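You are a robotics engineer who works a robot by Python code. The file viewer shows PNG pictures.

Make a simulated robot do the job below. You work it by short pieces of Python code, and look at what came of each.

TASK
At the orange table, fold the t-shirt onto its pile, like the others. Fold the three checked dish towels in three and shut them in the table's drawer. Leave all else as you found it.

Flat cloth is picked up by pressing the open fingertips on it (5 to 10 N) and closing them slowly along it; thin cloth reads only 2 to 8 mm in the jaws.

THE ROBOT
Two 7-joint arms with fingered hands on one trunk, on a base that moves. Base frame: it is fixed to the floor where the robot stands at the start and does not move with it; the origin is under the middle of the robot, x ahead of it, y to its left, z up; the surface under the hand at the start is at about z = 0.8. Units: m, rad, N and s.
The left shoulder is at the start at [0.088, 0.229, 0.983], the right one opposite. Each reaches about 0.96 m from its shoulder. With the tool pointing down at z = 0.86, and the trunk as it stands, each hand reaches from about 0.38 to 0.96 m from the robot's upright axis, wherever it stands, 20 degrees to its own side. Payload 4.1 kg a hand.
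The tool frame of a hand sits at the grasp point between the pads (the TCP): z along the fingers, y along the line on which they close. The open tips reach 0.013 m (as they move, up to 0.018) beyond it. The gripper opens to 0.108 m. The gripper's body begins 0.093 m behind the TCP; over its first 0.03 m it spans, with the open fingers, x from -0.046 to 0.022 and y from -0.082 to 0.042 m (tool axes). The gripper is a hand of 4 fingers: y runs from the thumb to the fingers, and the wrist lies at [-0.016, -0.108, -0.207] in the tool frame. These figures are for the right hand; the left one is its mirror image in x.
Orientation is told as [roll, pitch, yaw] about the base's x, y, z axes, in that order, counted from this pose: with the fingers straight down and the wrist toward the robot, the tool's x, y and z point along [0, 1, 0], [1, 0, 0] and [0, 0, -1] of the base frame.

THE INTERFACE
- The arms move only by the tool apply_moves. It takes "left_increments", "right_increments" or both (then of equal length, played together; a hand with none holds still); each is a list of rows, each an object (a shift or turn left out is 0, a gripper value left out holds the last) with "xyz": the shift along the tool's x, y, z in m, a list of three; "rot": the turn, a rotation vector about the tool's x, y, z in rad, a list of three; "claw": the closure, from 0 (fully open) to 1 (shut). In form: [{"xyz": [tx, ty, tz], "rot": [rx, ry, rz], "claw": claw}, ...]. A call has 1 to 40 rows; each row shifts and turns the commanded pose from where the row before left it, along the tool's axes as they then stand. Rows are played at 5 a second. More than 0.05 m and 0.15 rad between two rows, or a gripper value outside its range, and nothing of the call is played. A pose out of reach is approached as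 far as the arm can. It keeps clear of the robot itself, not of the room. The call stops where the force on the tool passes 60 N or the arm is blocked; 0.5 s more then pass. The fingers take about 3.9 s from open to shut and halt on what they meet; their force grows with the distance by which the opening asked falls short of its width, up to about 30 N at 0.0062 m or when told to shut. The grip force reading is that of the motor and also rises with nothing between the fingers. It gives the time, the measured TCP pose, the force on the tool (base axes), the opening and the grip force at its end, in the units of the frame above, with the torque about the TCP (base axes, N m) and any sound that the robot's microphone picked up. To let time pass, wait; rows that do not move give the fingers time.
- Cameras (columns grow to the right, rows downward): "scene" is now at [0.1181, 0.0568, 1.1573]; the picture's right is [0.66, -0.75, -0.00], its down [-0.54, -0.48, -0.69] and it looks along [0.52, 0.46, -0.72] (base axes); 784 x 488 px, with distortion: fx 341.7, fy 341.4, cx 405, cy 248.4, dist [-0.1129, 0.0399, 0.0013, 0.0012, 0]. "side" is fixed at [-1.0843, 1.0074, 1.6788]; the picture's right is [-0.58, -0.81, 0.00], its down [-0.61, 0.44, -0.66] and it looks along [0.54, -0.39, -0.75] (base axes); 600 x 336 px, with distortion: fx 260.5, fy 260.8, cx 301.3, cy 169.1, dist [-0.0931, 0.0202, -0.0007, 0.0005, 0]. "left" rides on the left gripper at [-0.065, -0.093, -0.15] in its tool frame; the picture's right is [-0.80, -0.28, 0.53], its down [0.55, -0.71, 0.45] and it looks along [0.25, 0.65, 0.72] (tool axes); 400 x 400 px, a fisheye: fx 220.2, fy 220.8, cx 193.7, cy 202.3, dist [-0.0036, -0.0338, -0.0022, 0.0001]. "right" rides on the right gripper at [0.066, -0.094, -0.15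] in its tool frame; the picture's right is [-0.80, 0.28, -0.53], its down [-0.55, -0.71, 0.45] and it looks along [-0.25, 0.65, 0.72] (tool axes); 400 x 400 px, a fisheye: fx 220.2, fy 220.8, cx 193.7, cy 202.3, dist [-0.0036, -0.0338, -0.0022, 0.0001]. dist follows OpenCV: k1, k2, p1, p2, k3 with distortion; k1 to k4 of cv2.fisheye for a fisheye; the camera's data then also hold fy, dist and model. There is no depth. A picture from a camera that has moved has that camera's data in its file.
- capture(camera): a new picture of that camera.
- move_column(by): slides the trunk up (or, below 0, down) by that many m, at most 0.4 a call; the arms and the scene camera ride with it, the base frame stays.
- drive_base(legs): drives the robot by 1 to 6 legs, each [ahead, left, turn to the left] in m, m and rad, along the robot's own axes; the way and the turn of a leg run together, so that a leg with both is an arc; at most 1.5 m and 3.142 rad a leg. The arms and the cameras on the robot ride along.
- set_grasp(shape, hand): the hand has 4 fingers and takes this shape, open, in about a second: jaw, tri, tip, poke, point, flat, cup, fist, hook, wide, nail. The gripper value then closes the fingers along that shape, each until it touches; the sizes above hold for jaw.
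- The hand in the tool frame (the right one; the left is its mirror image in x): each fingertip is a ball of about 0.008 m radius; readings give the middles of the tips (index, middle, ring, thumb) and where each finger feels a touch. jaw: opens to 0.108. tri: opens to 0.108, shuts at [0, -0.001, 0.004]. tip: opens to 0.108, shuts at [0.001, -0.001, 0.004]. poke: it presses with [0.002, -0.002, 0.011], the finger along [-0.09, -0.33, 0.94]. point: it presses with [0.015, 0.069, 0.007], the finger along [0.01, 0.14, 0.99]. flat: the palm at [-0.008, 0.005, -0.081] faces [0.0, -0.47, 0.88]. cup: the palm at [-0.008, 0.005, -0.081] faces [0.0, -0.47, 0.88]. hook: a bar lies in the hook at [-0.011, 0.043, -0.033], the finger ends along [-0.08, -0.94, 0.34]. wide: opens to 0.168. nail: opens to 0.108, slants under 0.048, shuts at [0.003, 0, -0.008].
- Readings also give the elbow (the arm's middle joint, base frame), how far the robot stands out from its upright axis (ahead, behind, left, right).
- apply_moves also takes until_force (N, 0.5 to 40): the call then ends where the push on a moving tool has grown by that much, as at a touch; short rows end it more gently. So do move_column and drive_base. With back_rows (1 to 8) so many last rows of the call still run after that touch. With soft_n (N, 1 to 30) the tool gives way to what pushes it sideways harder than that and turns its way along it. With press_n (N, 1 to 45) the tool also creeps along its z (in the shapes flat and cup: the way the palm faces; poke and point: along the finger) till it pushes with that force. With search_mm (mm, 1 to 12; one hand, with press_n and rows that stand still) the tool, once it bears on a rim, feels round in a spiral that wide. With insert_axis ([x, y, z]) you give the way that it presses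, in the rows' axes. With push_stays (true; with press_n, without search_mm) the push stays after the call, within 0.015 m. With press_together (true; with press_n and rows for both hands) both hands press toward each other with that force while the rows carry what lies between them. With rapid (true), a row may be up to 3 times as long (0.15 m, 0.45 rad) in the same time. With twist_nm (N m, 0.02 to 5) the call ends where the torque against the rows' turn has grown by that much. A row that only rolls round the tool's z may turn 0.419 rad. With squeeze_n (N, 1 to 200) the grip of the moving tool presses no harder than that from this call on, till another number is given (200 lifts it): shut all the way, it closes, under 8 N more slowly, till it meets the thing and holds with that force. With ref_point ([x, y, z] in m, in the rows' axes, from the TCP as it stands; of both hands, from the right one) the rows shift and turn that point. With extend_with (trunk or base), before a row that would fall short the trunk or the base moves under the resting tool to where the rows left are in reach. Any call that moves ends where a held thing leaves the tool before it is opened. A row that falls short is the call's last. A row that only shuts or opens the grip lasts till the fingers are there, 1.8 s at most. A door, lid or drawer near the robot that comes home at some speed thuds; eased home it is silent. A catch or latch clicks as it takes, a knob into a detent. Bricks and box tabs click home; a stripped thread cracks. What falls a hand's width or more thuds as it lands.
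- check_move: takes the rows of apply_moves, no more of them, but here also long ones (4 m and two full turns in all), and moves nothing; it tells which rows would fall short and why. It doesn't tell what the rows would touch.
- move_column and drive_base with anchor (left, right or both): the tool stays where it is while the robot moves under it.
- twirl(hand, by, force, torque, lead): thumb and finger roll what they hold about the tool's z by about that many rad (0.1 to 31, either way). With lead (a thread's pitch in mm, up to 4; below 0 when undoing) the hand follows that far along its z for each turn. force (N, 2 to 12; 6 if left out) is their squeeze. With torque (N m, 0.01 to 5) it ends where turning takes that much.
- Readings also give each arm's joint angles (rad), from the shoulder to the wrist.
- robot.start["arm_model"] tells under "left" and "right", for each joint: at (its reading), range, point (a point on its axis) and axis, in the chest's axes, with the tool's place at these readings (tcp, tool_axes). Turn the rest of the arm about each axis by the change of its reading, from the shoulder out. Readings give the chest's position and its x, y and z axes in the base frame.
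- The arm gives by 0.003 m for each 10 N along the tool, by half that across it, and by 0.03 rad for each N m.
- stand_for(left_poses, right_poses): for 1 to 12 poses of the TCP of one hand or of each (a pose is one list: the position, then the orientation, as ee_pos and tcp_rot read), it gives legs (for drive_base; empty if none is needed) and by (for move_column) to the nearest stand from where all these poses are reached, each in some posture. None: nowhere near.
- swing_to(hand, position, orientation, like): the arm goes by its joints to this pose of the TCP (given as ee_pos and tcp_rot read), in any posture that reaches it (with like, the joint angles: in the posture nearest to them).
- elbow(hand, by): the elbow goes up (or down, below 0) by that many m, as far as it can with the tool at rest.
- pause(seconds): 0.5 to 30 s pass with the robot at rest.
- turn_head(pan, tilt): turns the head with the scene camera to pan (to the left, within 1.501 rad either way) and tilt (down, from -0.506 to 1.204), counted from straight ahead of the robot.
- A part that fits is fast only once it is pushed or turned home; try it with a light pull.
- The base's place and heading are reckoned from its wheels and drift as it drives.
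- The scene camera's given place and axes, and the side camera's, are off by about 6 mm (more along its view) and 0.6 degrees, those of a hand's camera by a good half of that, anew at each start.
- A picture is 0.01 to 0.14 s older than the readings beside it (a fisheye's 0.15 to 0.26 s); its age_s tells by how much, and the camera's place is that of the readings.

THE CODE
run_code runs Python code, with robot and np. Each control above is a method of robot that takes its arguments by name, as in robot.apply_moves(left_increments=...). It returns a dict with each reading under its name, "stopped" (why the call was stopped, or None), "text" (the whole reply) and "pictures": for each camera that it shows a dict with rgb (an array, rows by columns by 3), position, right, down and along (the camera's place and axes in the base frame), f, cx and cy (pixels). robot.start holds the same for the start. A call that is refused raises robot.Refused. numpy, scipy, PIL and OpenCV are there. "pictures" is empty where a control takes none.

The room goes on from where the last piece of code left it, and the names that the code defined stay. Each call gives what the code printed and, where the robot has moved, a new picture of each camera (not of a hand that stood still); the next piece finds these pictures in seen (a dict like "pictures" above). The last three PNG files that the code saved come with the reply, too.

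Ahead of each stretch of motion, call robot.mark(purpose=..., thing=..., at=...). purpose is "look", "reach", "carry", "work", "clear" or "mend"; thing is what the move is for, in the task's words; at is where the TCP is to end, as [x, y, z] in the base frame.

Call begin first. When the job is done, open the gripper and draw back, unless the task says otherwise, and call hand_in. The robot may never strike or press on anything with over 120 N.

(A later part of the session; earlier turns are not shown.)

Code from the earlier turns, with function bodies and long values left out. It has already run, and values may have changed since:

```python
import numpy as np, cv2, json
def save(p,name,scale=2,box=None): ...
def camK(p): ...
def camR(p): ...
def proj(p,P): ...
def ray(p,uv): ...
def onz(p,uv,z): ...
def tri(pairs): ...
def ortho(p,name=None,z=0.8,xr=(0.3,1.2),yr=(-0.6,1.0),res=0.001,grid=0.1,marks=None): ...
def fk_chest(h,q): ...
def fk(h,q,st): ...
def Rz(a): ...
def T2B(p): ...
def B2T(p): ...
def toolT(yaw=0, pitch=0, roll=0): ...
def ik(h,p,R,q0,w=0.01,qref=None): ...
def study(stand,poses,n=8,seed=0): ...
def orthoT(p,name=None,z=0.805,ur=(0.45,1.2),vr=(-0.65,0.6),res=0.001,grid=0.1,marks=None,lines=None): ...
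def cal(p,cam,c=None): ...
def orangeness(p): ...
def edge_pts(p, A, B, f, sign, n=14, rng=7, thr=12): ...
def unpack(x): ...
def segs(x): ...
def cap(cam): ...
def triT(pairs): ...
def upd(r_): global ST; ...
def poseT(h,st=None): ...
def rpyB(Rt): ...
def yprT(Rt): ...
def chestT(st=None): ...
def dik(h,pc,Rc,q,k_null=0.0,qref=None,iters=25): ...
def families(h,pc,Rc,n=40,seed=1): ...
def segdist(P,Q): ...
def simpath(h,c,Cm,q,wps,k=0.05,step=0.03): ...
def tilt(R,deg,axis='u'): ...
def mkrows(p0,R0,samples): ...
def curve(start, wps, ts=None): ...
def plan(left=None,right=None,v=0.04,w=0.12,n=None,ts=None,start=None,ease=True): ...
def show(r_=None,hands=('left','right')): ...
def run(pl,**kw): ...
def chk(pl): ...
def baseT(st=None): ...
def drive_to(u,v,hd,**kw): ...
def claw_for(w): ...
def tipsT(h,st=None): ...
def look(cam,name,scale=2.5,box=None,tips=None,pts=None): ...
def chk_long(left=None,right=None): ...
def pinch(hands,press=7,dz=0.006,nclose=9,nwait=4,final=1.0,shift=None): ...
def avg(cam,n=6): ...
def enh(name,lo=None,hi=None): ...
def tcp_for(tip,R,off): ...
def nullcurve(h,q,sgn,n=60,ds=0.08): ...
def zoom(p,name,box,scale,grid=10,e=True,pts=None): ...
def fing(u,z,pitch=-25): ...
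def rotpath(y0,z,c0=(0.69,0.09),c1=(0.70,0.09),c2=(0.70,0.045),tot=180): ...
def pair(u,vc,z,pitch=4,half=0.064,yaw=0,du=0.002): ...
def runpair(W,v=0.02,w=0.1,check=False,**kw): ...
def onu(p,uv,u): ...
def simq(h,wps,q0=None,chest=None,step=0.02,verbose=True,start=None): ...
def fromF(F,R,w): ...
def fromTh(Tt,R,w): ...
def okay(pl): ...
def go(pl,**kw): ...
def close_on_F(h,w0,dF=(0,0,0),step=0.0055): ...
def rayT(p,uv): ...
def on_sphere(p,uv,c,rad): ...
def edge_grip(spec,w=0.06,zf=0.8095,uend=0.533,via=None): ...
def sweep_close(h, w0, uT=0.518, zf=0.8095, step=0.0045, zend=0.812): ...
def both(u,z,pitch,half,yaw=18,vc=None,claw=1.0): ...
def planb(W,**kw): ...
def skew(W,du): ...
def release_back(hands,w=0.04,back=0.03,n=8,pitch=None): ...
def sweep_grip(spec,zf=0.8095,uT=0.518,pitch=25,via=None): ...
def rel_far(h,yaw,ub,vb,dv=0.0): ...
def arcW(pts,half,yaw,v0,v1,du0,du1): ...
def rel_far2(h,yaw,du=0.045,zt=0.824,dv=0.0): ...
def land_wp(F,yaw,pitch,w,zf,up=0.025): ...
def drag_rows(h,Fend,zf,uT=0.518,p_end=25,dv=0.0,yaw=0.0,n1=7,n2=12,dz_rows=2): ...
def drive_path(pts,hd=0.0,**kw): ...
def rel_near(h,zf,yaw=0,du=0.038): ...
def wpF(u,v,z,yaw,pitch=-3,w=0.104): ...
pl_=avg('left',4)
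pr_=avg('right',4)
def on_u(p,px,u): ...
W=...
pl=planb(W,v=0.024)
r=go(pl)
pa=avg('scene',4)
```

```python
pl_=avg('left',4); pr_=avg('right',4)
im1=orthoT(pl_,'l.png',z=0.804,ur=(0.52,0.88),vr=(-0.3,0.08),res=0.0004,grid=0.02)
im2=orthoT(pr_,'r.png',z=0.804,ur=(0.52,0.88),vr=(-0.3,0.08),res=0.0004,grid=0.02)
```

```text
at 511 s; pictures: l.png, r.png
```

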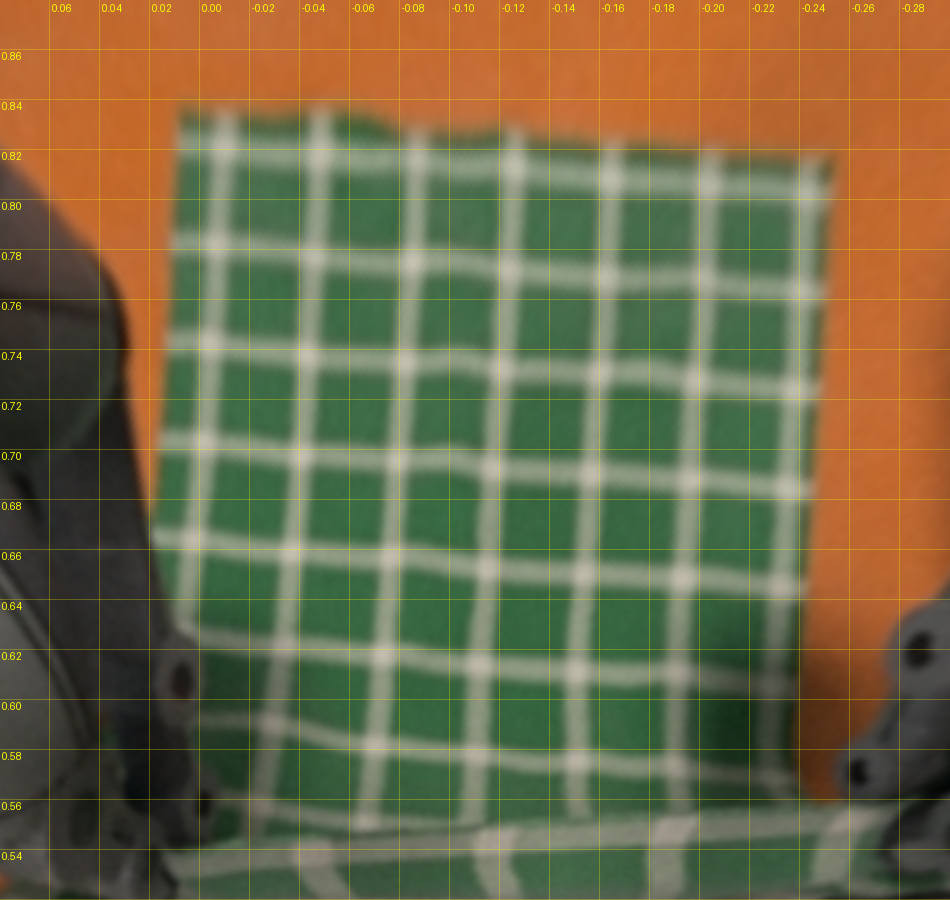

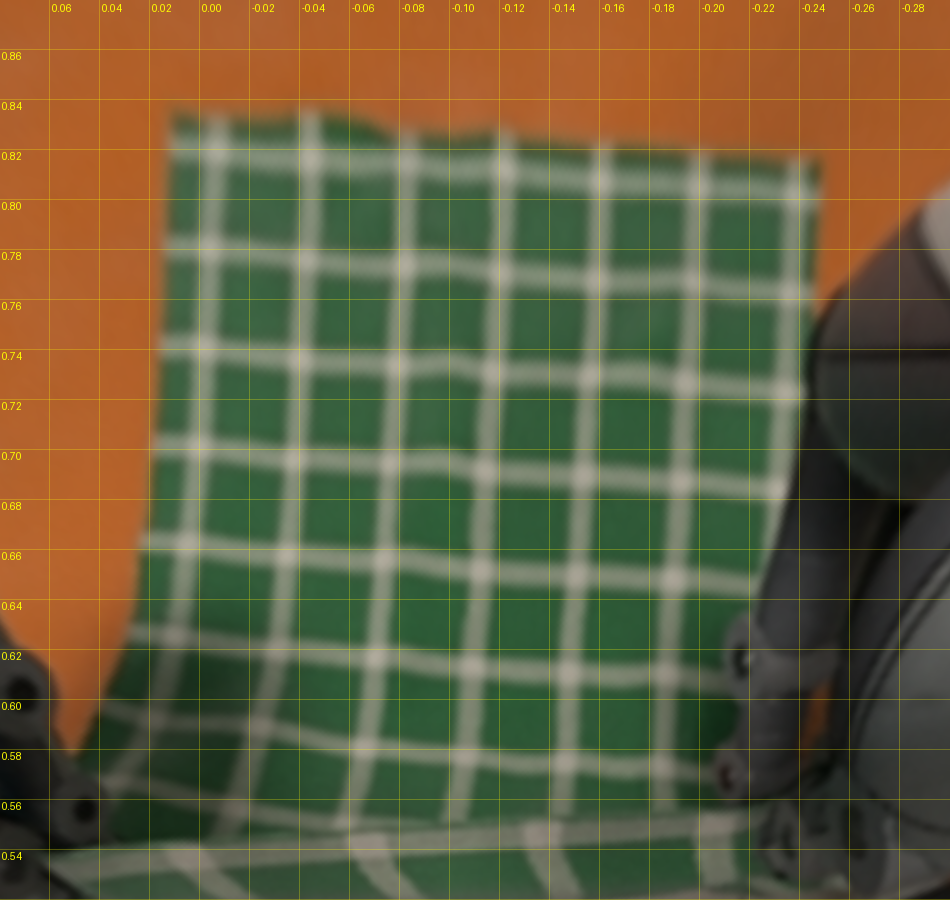

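```python
def bothr(u,z,pitch,half,yaw,vc,rot=0.0,claw=1.0):
    c,s_=np.cos(np.radians(rot)),np.sin(np.radians(rot))
    return ([u-half*s_,vc+half*c,z],toolT(-yaw+rot,pitch),claw),([u+half*s_,vc-half*c,z],toolT(yaw+rot,pitch),claw)
W=[bothr(0.553,0.909,-25,0.0935,3,-0.114,-2),bothr(0.613,0.865,-30,0.0935,2,-0.118,-3.5),bothr(0.657,0.828,-32,0.0935,2,-0.121,-4.4)]
pl=planb(W,v=0.018); print(len(pl['left_increments']))
robot.mark(purpose='work',thing='green checked dish towel',at=list(T2B(W[-1][0][0])))
r=go(pl); show(r)
pa=avg('scene',4); orthoT(pa,'o.png',z=0.806,ur=(0.48,0.9),vr=(-0.35,0.1),res=0.0005,grid=0.05)
pl_=avg('left',4); pr_=avg('right',4)
im1=orthoT(pl_,'l.png',z=0.806,ur=(0.52,0.88),vr=(-0.3,0.08),res=0.0004,grid=0.02)
```

```text
15
t 515.0 stopped: None
  left [ 0.6641 -0.0275  0.8269] [ -6.2 -32.3  -0. ] w 0.0 gf 30.1 F [3.8, -3.4, 1.0] elb [0.45 0.18 1.24] q [ 1.5   0.88 -1.85  1.69  1.54 -0.95  0.98]
  right [ 0.6493 -0.2148  0.8275] [ -2.7 -32.4  -0.1] w 0.0 gf 30.0 F [-0.5, 3.6, -1.0] elb [ 0.5  -0.53  1.1 ] q [ 1.22  0.44 -1.3   1.54  1.2  -1.47  1.4 ]
    left joints allow a turn about the tool's z of : [1.571, -0.524]
    right joints allow a turn about the tool's z of : [0.698, -1.92]
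at 515 s; pictures: scene, right, left, side, o.png, l.png
```

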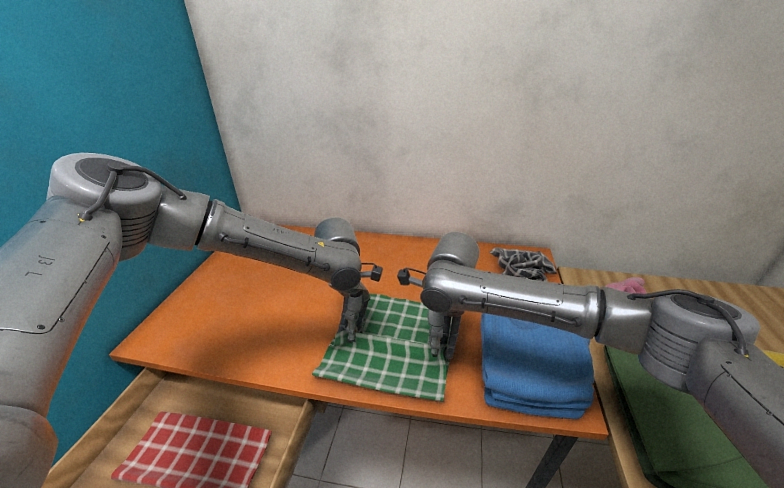

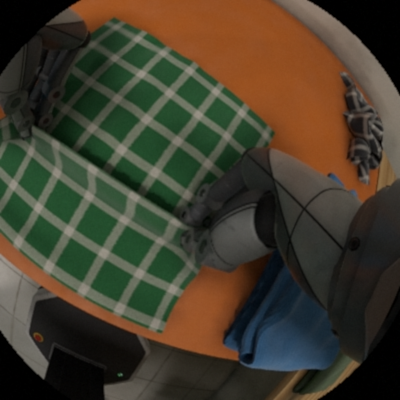

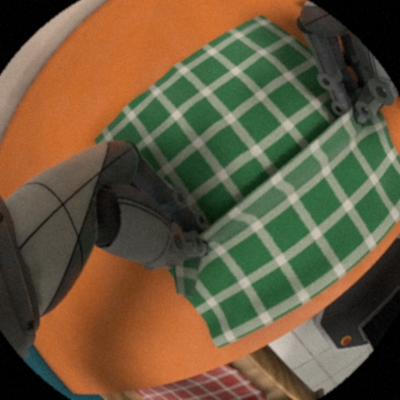

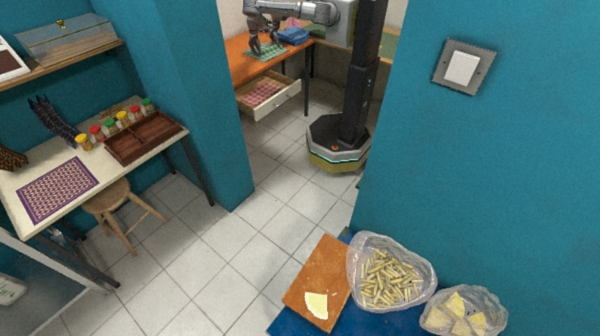

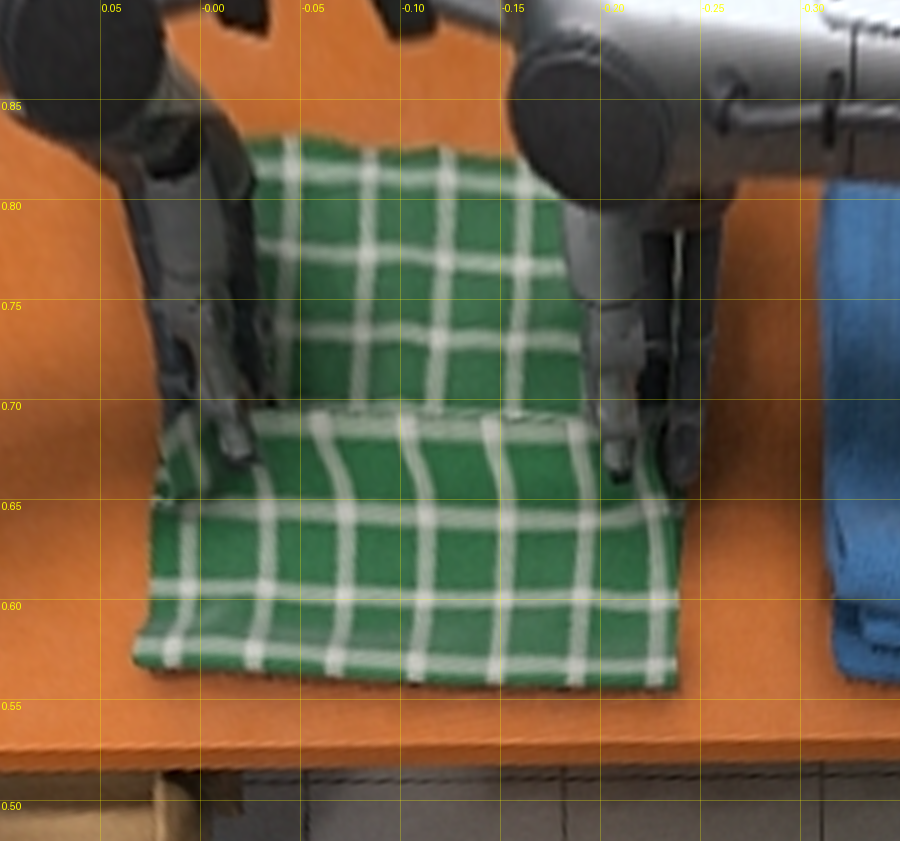

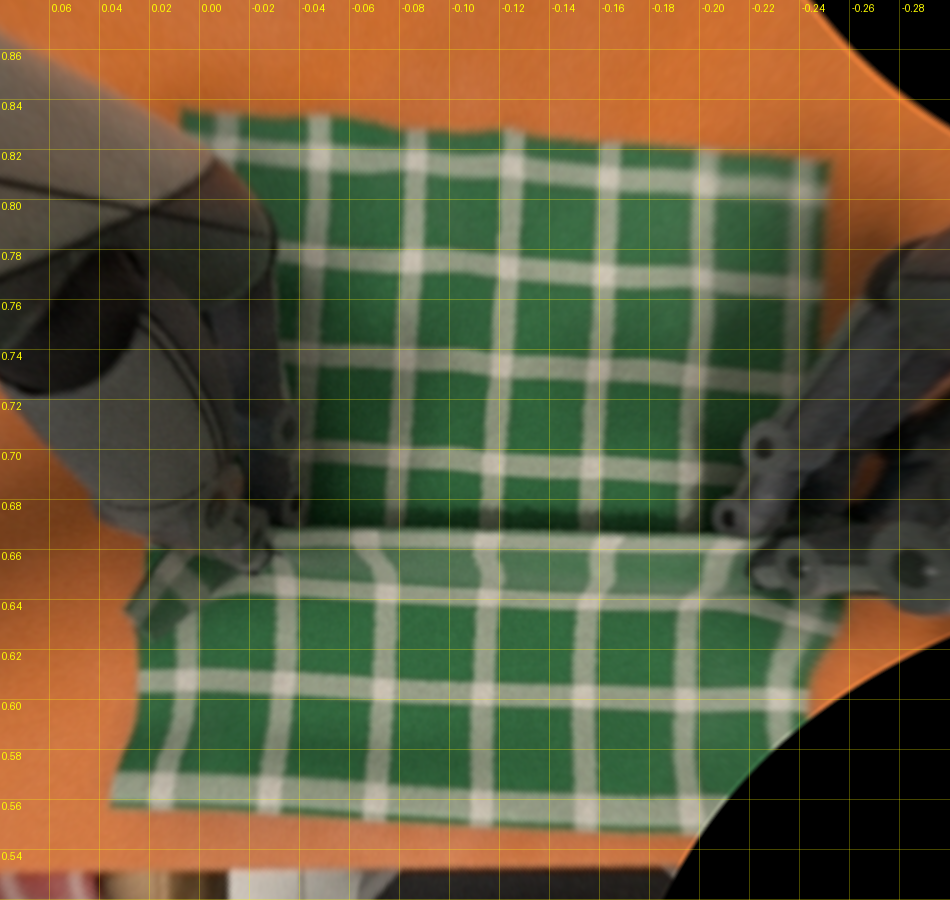

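```python
zoom(pa,'s.png',(305,300,395,390),10); zoom(pl_,'l.png',(140,200,260,360),6); zoom(pr_,'r.png',(0,70,110,200),7)
```

```text
at 515 s; pictures: s.png, l.png, r.png
```

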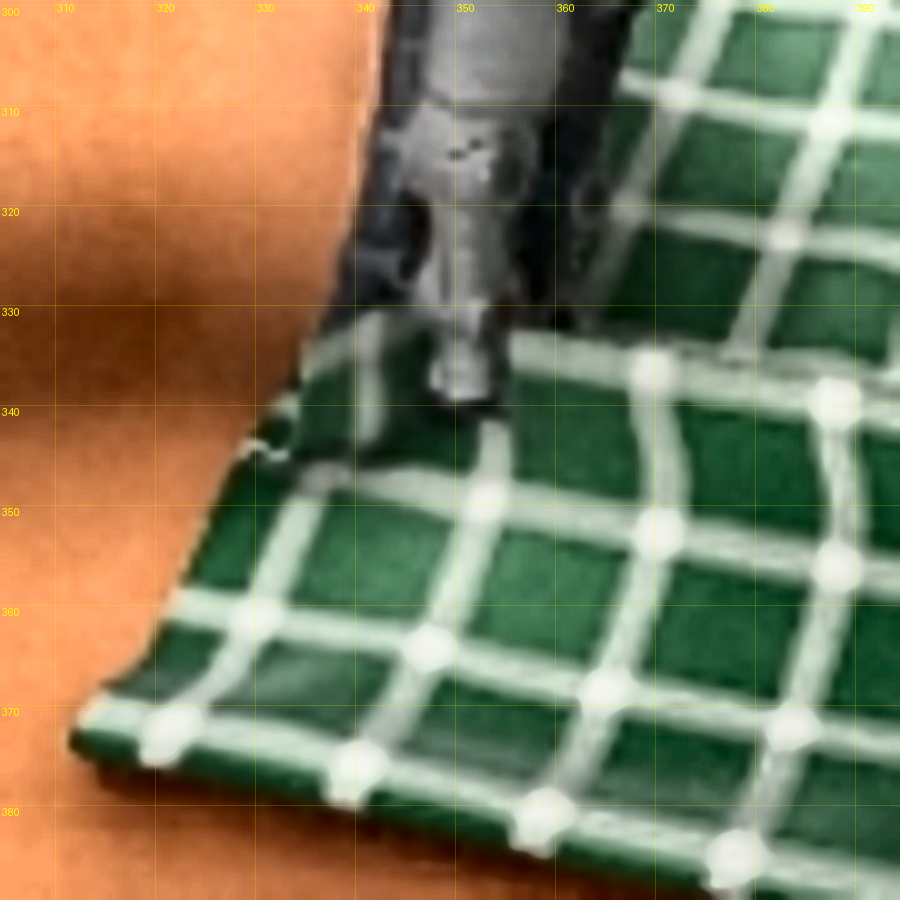

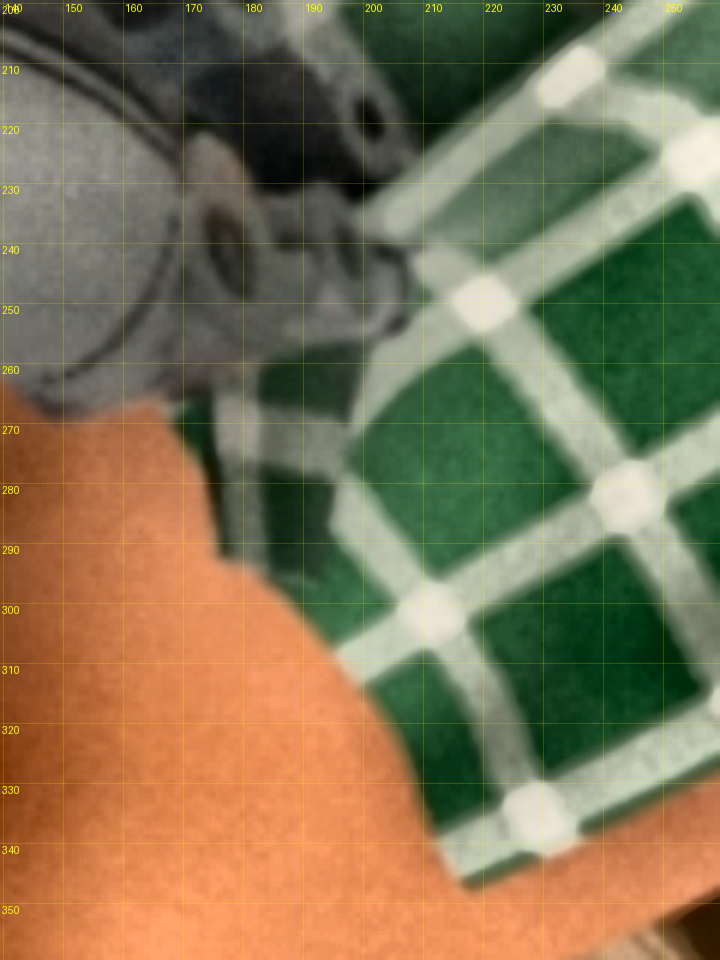

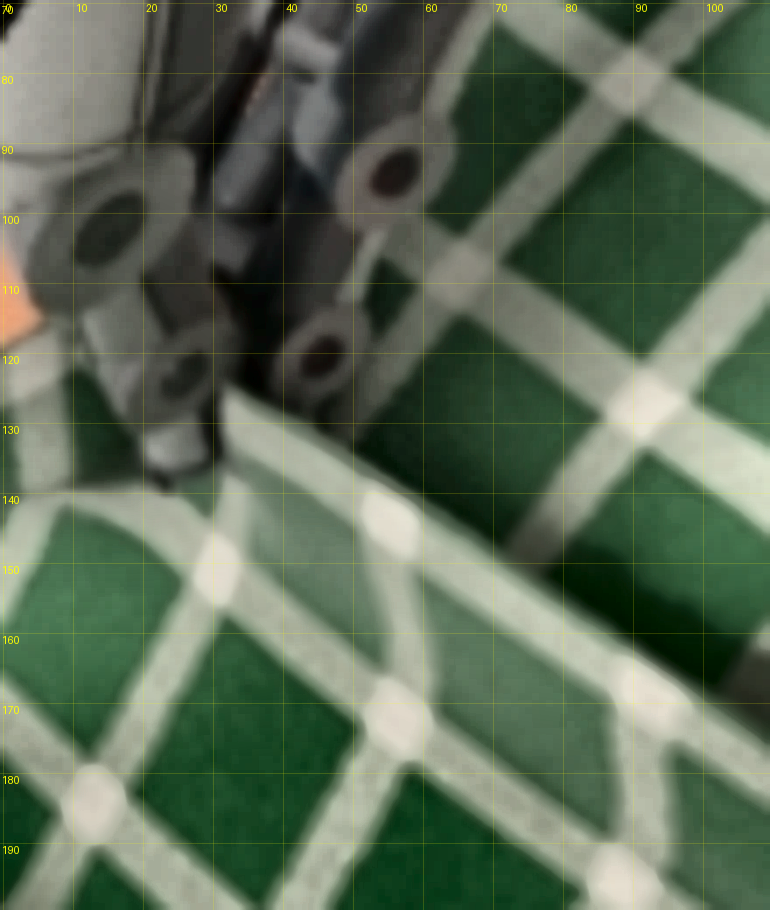

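```python
L=rel_far2('left',-5,du=0.04,zt=0.819,dv=0.028); Rr=rel_far2('right',-2,du=0.04,zt=0.8195,dv=-0.012)
pl=plan(left=L,right=Rr,ts=[0,.2,.42,.62,.82,1],ease=False,v=0.016)
robot.mark(purpose='clear',thing='green checked dish towel',at=list(T2B(L[-1][0])))
r=go(pl); show(r)
pa=avg('scene',4); orthoT(pa,'o.png',z=0.806,ur=(0.48,0.9),vr=(-0.35,0.1),res=0.0005,grid=0.05)
pl_=avg('left',4); pr_=avg('right',4)
im1=orthoT(pl_,'l.png',z=0.806,ur=(0.52,0.88),vr=(-0.3,0.08),res=0.0004,grid=0.02)
im1=orthoT(pr_,'r.png',z=0.806,ur=(0.52,0.88),vr=(-0.3,0.08),res=0.0004,grid=0.02)
```

```text
t 519.1 stopped: None
  left [ 0.7343 -0.0012  0.8648] [-4.9 12.  -0.1] w 0.0572 gf 0.1 F [-1.1, 0.5, -1.0] elb [0.39 0.27 1.19] q [ 1.24  1.1  -1.75  1.89  0.24 -0.79  1.74]
  right [ 0.7195 -0.2283  0.8657] [-2.1 12.   0.1] w 0.058 gf 0.2 F [0.4, 0.7, -0.7] elb [ 0.49 -0.57  1.09] q [ 1.19  0.53 -1.5   1.78  0.34 -1.42  1.77]
    left joints allow a turn about the tool's z of : [6.283, -1.92]
    right joints allow a turn about the tool's z of : [1.571, -4.712]
at 519 s; pictures: scene, right, left, side, o.png, l.png, r.png
```

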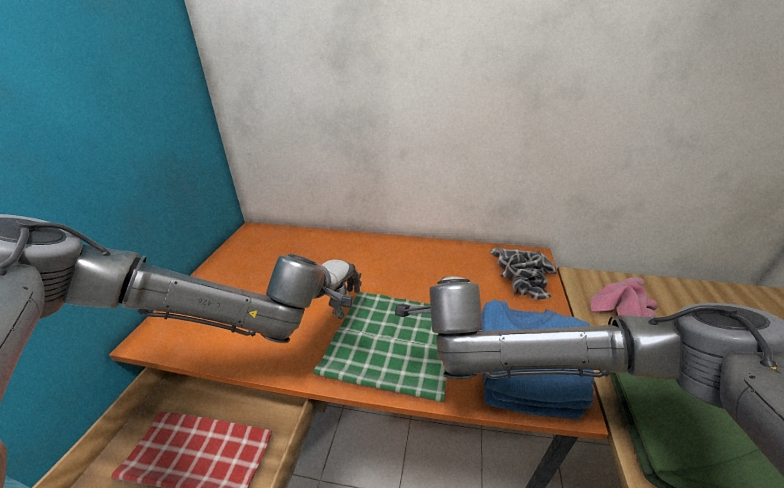

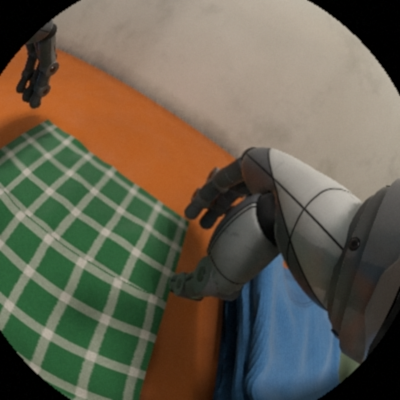

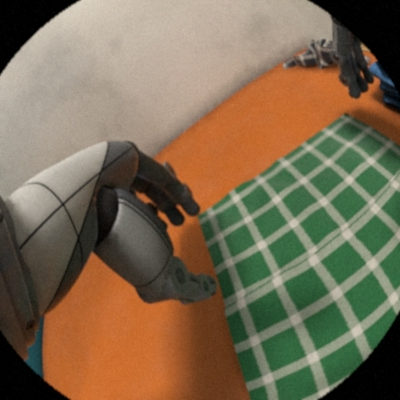

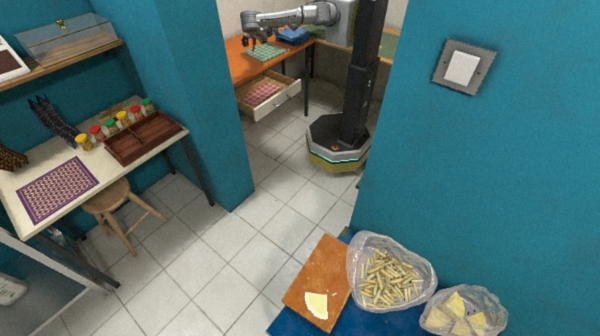

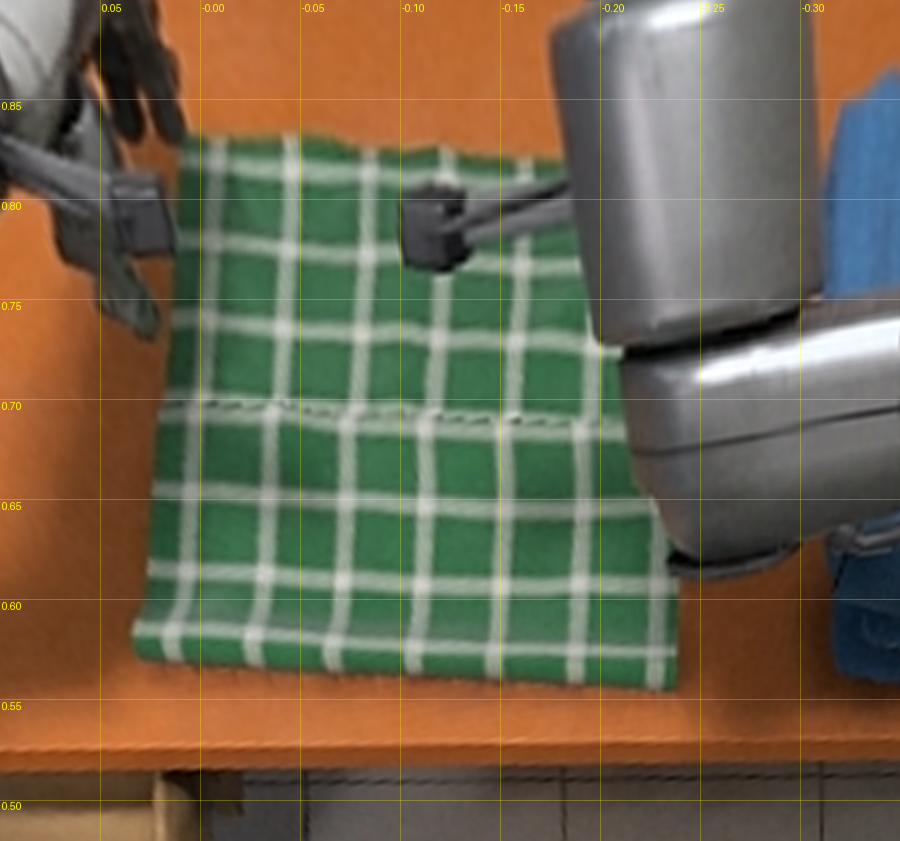

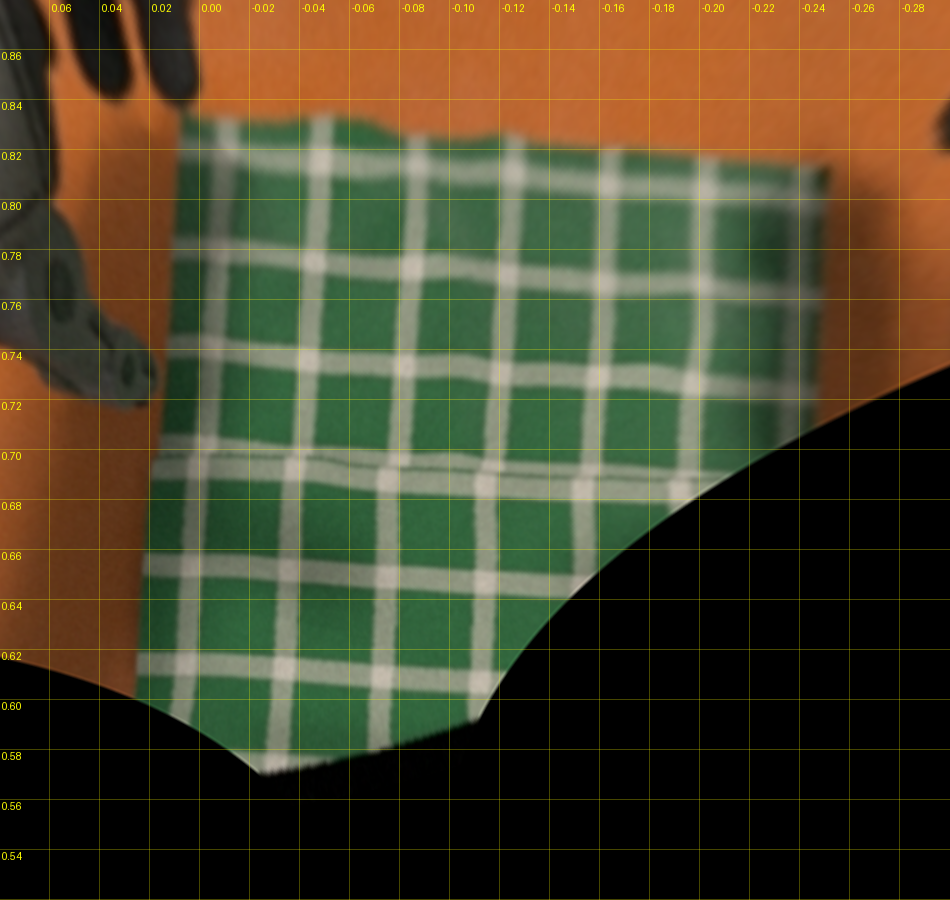

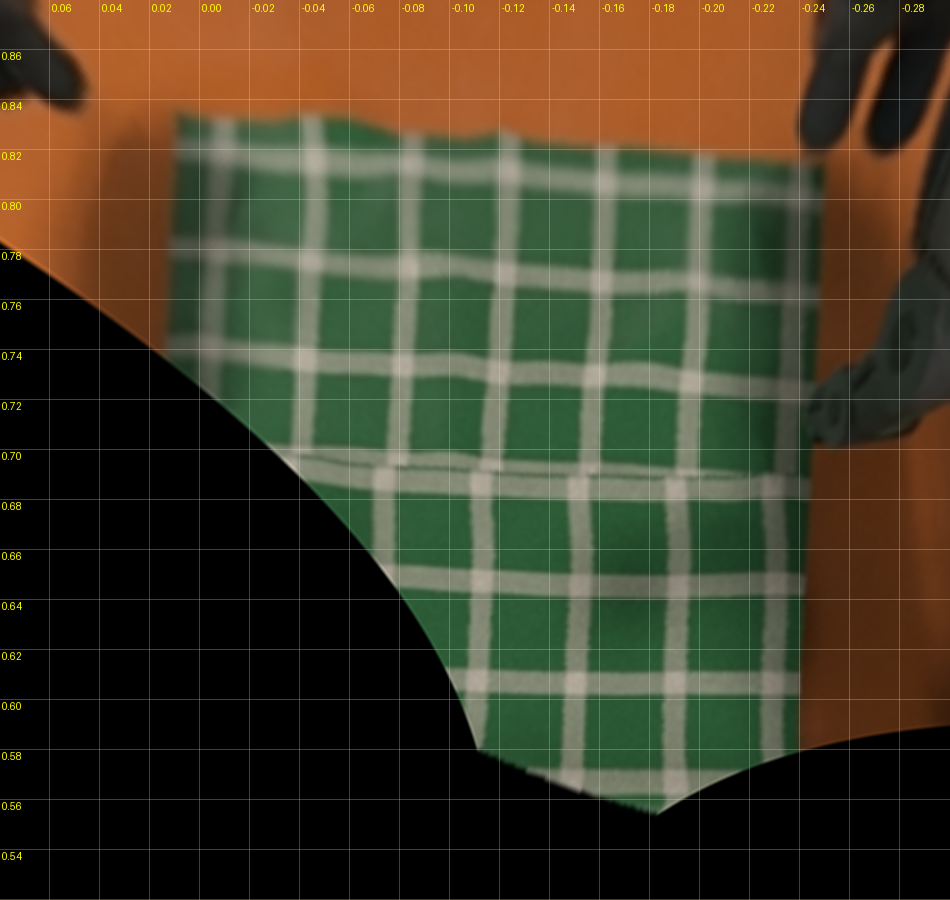

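```python
robot.mark(purpose='reach',thing='green checked dish towel',at=list(T2B([0.525,-0.005,0.812])))
via={'left':[([0.62,-0.004,0.868],toolT(-2,12),claw_for(0.078))],'right':[([0.61,-0.21,0.868],toolT(0,12),claw_for(0.068))]}
r=sweep_grip({'left':((0.610,-0.005),0),'right':((0.598,-0.207),0)},zf=0.8108,uT=0.519,via=via); show(r)
VC=-0.106
robot.mark(purpose='work',thing='green checked dish towel',at=list(T2B([0.53,-0.005,0.848])))
r=go(planb([both(0.526,0.826,24,0.101,0),both(0.53,0.848,20,0.101,0)],v=0.015)); show(r)
pa=avg('scene',4); orthoT(pa,'o.png',z=0.806,ur=(0.48,0.9),vr=(-0.35,0.1),res=0.0005,grid=0.05)
pl_=avg('left',3); pr_=avg('right',3)
zoom(pl_,'l.png',(140,60,400,320),3.5); zoom(pr_,'r.png',(0,60,260,320),3.5)
```

```text
left F [ 0.6096 -0.0046  0.8108] T [0.5187 0.0015 0.7698] w 0.0858 0.0844
right F [ 0.5984 -0.2077  0.81  ] T [ 0.5199 -0.2122  0.7746] w 0.0706 0.0712
t 528.1 stopped: None
  left [ 0.5247 -0.0042  0.8147] [-0.3 25.1  0.3] w 0.0016 gf 29.7 F [-2.6, 0.3, 3.5] elb [0.3  0.31 1.1 ] q [ 0.82  1.18 -1.84  2.3  -0.53 -1.36  2.06]
  right [ 0.5255 -0.207   0.8136] [ 0.3 25.2 -0. ] w 0.0018 gf 29.6 F [-4.1, -0.8, 0.7] elb [ 0.45 -0.54  1.  ] q [ 1.02  0.38 -1.84  2.09 -0.14 -1.91  2.05]
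    left_mean force : [-2.17, 0.05, 2.5]
    right_mean force : [-0.33, 0.16, 1.55]
    left joints allow a turn about the tool's z of : [5.934, -0.873]
    right joints allow a turn about the tool's z of : [0.175, -3.491]
t 529.2 stopped: None
  left [ 0.5305 -0.0041  0.8465] [-0.1 20.2  0.2] w 0.0 gf 30.2 F [-1.1, 0.7, 0.2] elb [0.31 0.32 1.13] q [ 0.91  1.23 -1.82  2.4  -0.35 -1.33  1.99]
  right [ 0.5302 -0.2071  0.8478] [ 0.1 19.8 -0.2] w 0.0 gf 30.0 F [-1.4, 2.2, -2.4] elb [ 0.46 -0.54  1.02] q [ 1.04  0.41 -1.71  2.18 -0.   -1.92  1.98]
    left joints allow a turn about the tool's z of : [5.934, -1.047]
    right joints allow a turn about the tool's z of : [0.175, -3.316]
at 529 s; pictures: scene, right, left, side, o.png, l.png, r.png
```

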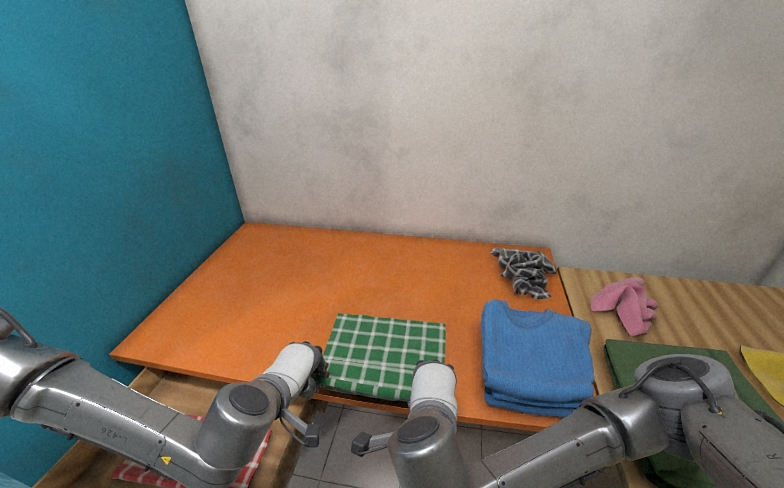

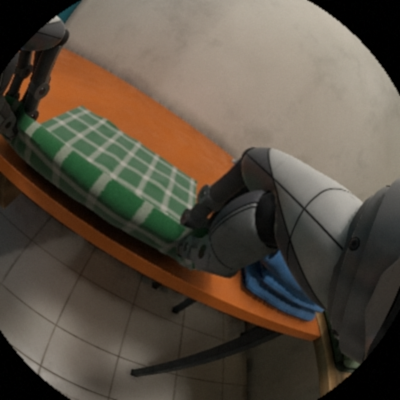

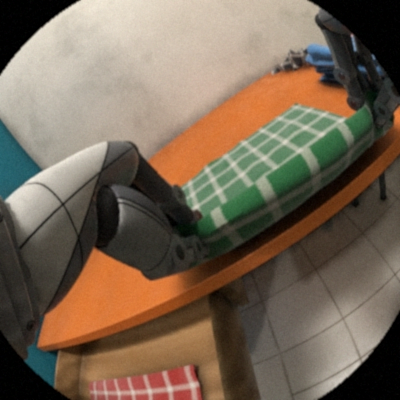

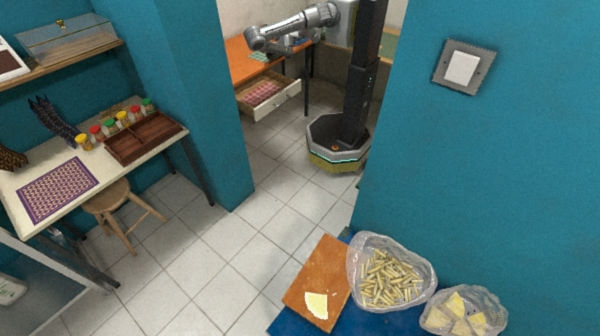

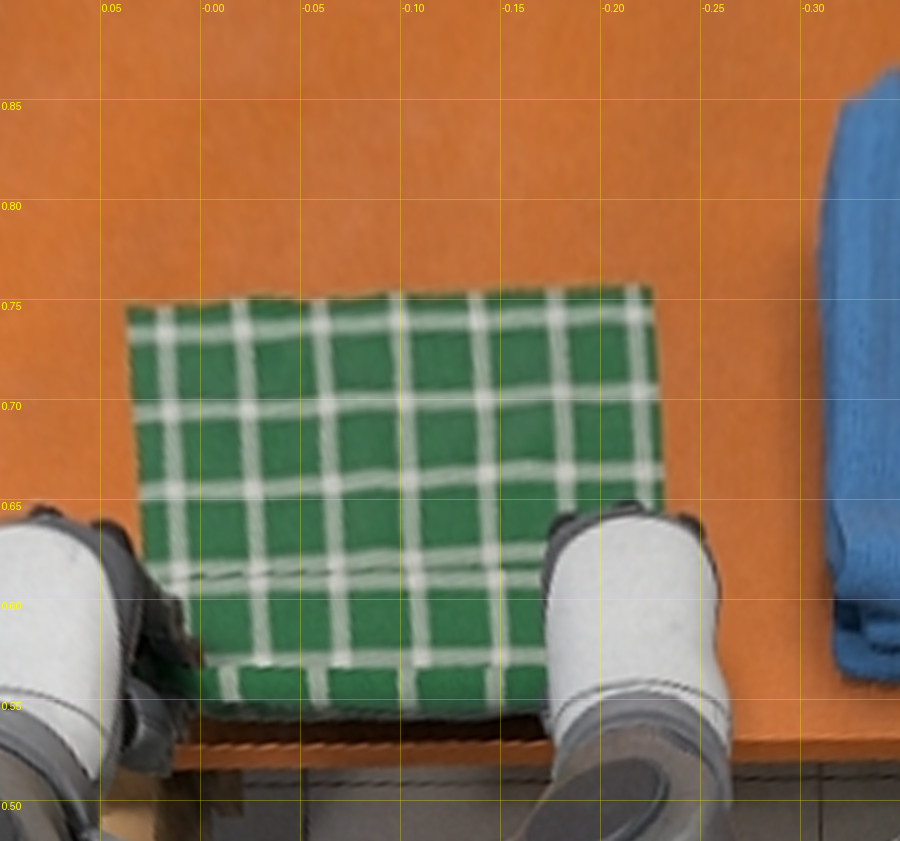

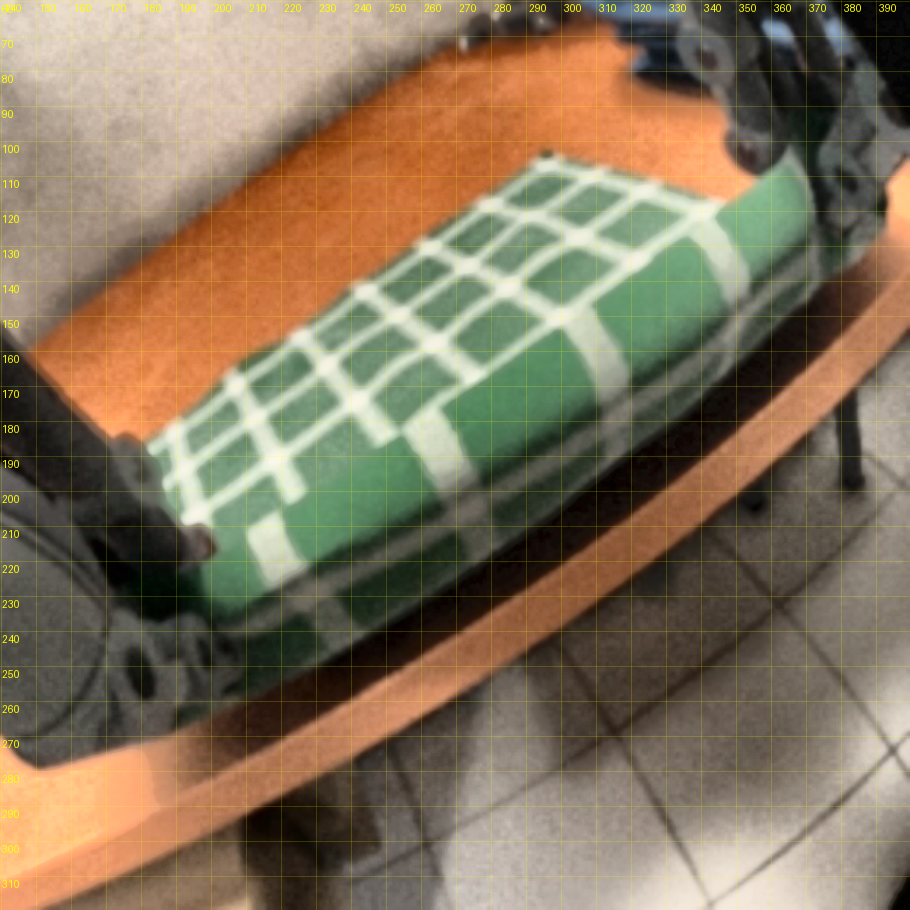

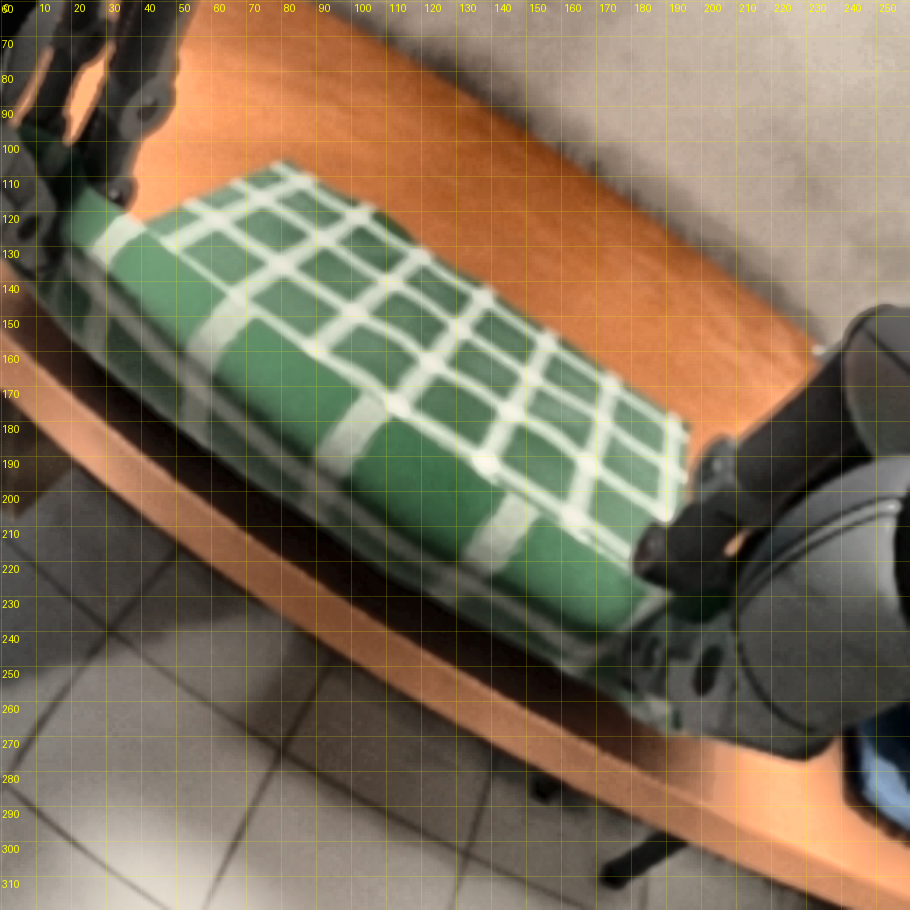

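```python
pts=[(0.555,0.876,10),(0.59,0.893,0),(0.628,0.898,-10),(0.67,0.885,-19),(0.706,0.856,-26),(0.727,0.832,-28)]
W=[bothr(u,z,p,0.101,2*(i+1)/6,-0.106+0.009*(u-0.53)/0.2,2.4*(u-0.53)/0.2) for i,(u,z,p) in enumerate(pts)]
pl=planb(W,v=0.018); print(len(pl['left_increments']))
robot.mark(purpose='work',thing='green checked dish towel',at=list(T2B(W[-1][0][0])))
r=go(pl); show(r)
pa=avg('scene',4); orthoT(pa,'o.png',z=0.808,ur=(0.48,0.9),vr=(-0.35,0.1),res=0.0005,grid=0.05)
pl_=avg('left',4); pr_=avg('right',4)
im1=orthoT(pl_,'l.png',z=0.806,ur=(0.56,0.82),vr=(-0.3,0.08),res=0.0004,grid=0.02)
```

```text
19
t 534.4 stopped: None
  left [0.7227 0.0036 0.8316] [  0.5 -28.   -0.3] w 0.0 gf 29.7 F [1.8, -0.5, 0.2] elb [0.45 0.18 1.22] q [ 1.44  0.87 -1.75  1.51  1.51 -0.97  0.96]
  right [ 0.7312 -0.1984  0.8323] [  3.9 -27.5  -0.2] w 0.0 gf 29.9 F [1.2, -1.7, -0.2] elb [ 0.5  -0.47  1.1 ] q [ 1.26  0.29 -1.23  1.18  1.13 -1.41  1.08]
    left joints allow a turn about the tool's z of : [1.222, -0.698]
    right joints allow a turn about the tool's z of : [0.698, -1.222]
at 534 s; pictures: scene, right, left, side, o.png, l.png
```

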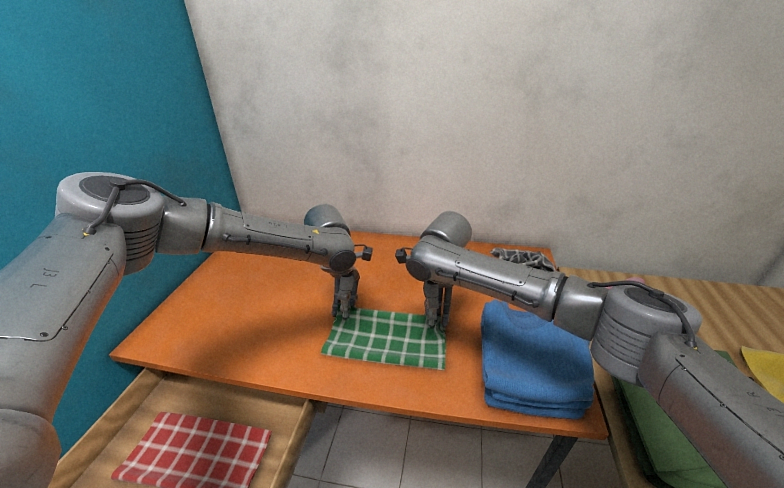

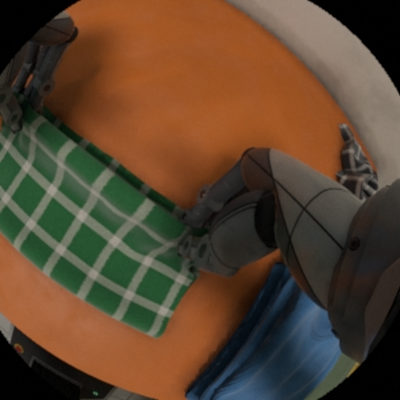

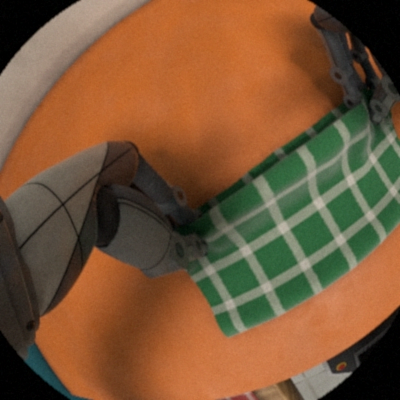

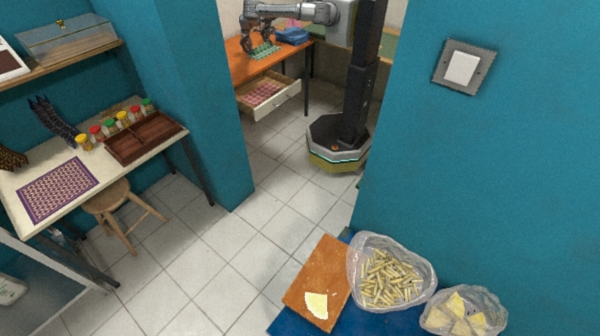

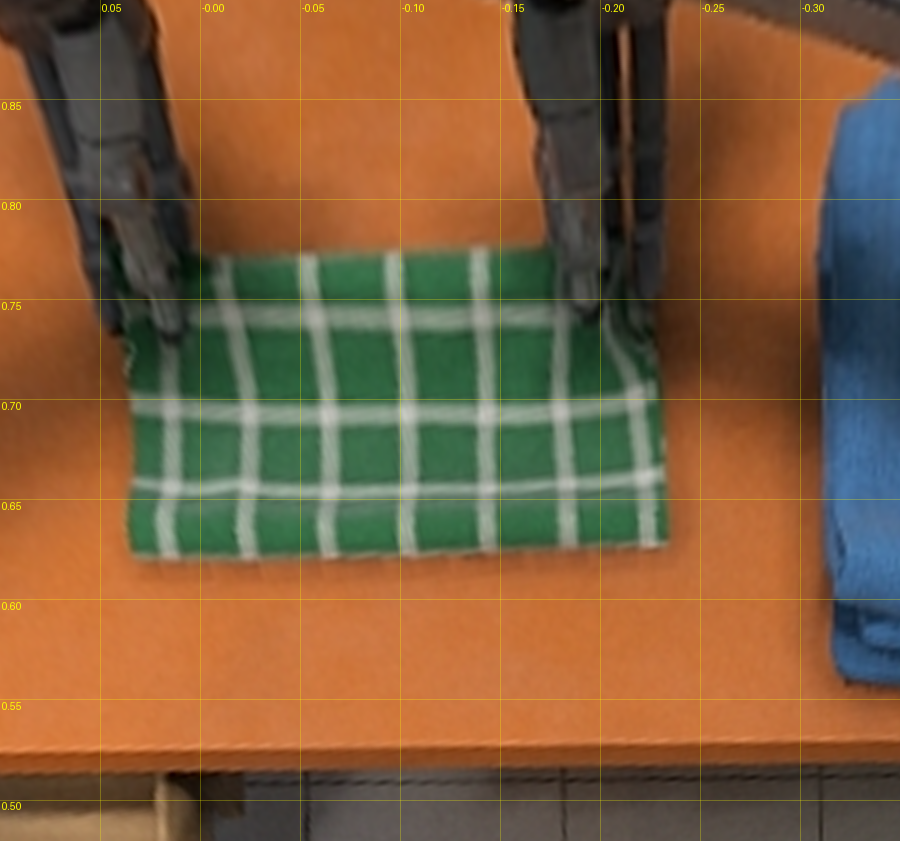

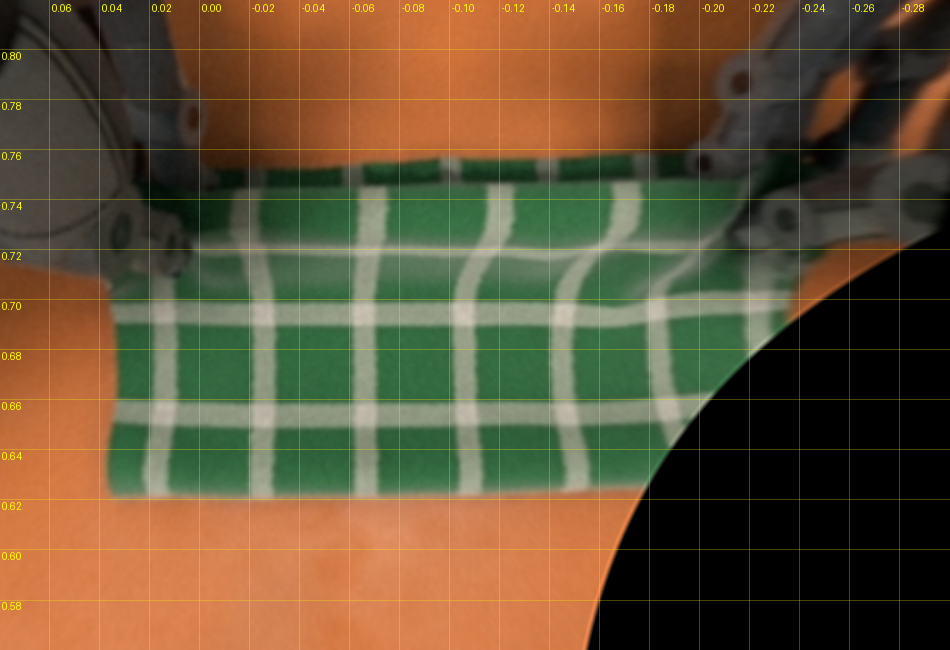

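```python
L=rel_far2('left',0,du=0.042,zt=0.824,dv=0.008); Rr=rel_far2('right',3,du=0.042,zt=0.824,dv=-0.008)
pl=plan(left=L,right=Rr,ts=[0,.2,.42,.62,.82,1],ease=False,v=0.016)
robot.mark(purpose='clear',thing='green checked dish towel',at=list(T2B(L[-1][0])))
r=go(pl); show(r)
pa=avg('scene',4); orthoT(pa,'o.png',z=0.81,ur=(0.48,0.9),vr=(-0.35,0.1),res=0.0005,grid=0.05)
```

```text
t 538.5 stopped: None
  left [0.7946 0.0109 0.8692] [-0.3 11.8 -0.1] w 0.0592 gf 0.1 F [-1.0, -0.8, 0.9] elb [0.41 0.24 1.17] q [ 1.24  1.02 -1.68  1.7   0.39 -0.77  1.65]
  right [ 0.8028 -0.2055  0.87  ] [ 3.2 11.6  0.1] w 0.0588 gf 0.0 F [0.3, 1.1, -1.9] elb [ 0.49 -0.53  1.08] q [ 1.19  0.43 -1.38  1.46  0.39 -1.19  1.51]
    left joints allow a turn about the tool's z of : [2.094, -1.047]
    right joints allow a turn about the tool's z of : [1.047, -1.047]
at 539 s; pictures: scene, right, left, side, o.png
```

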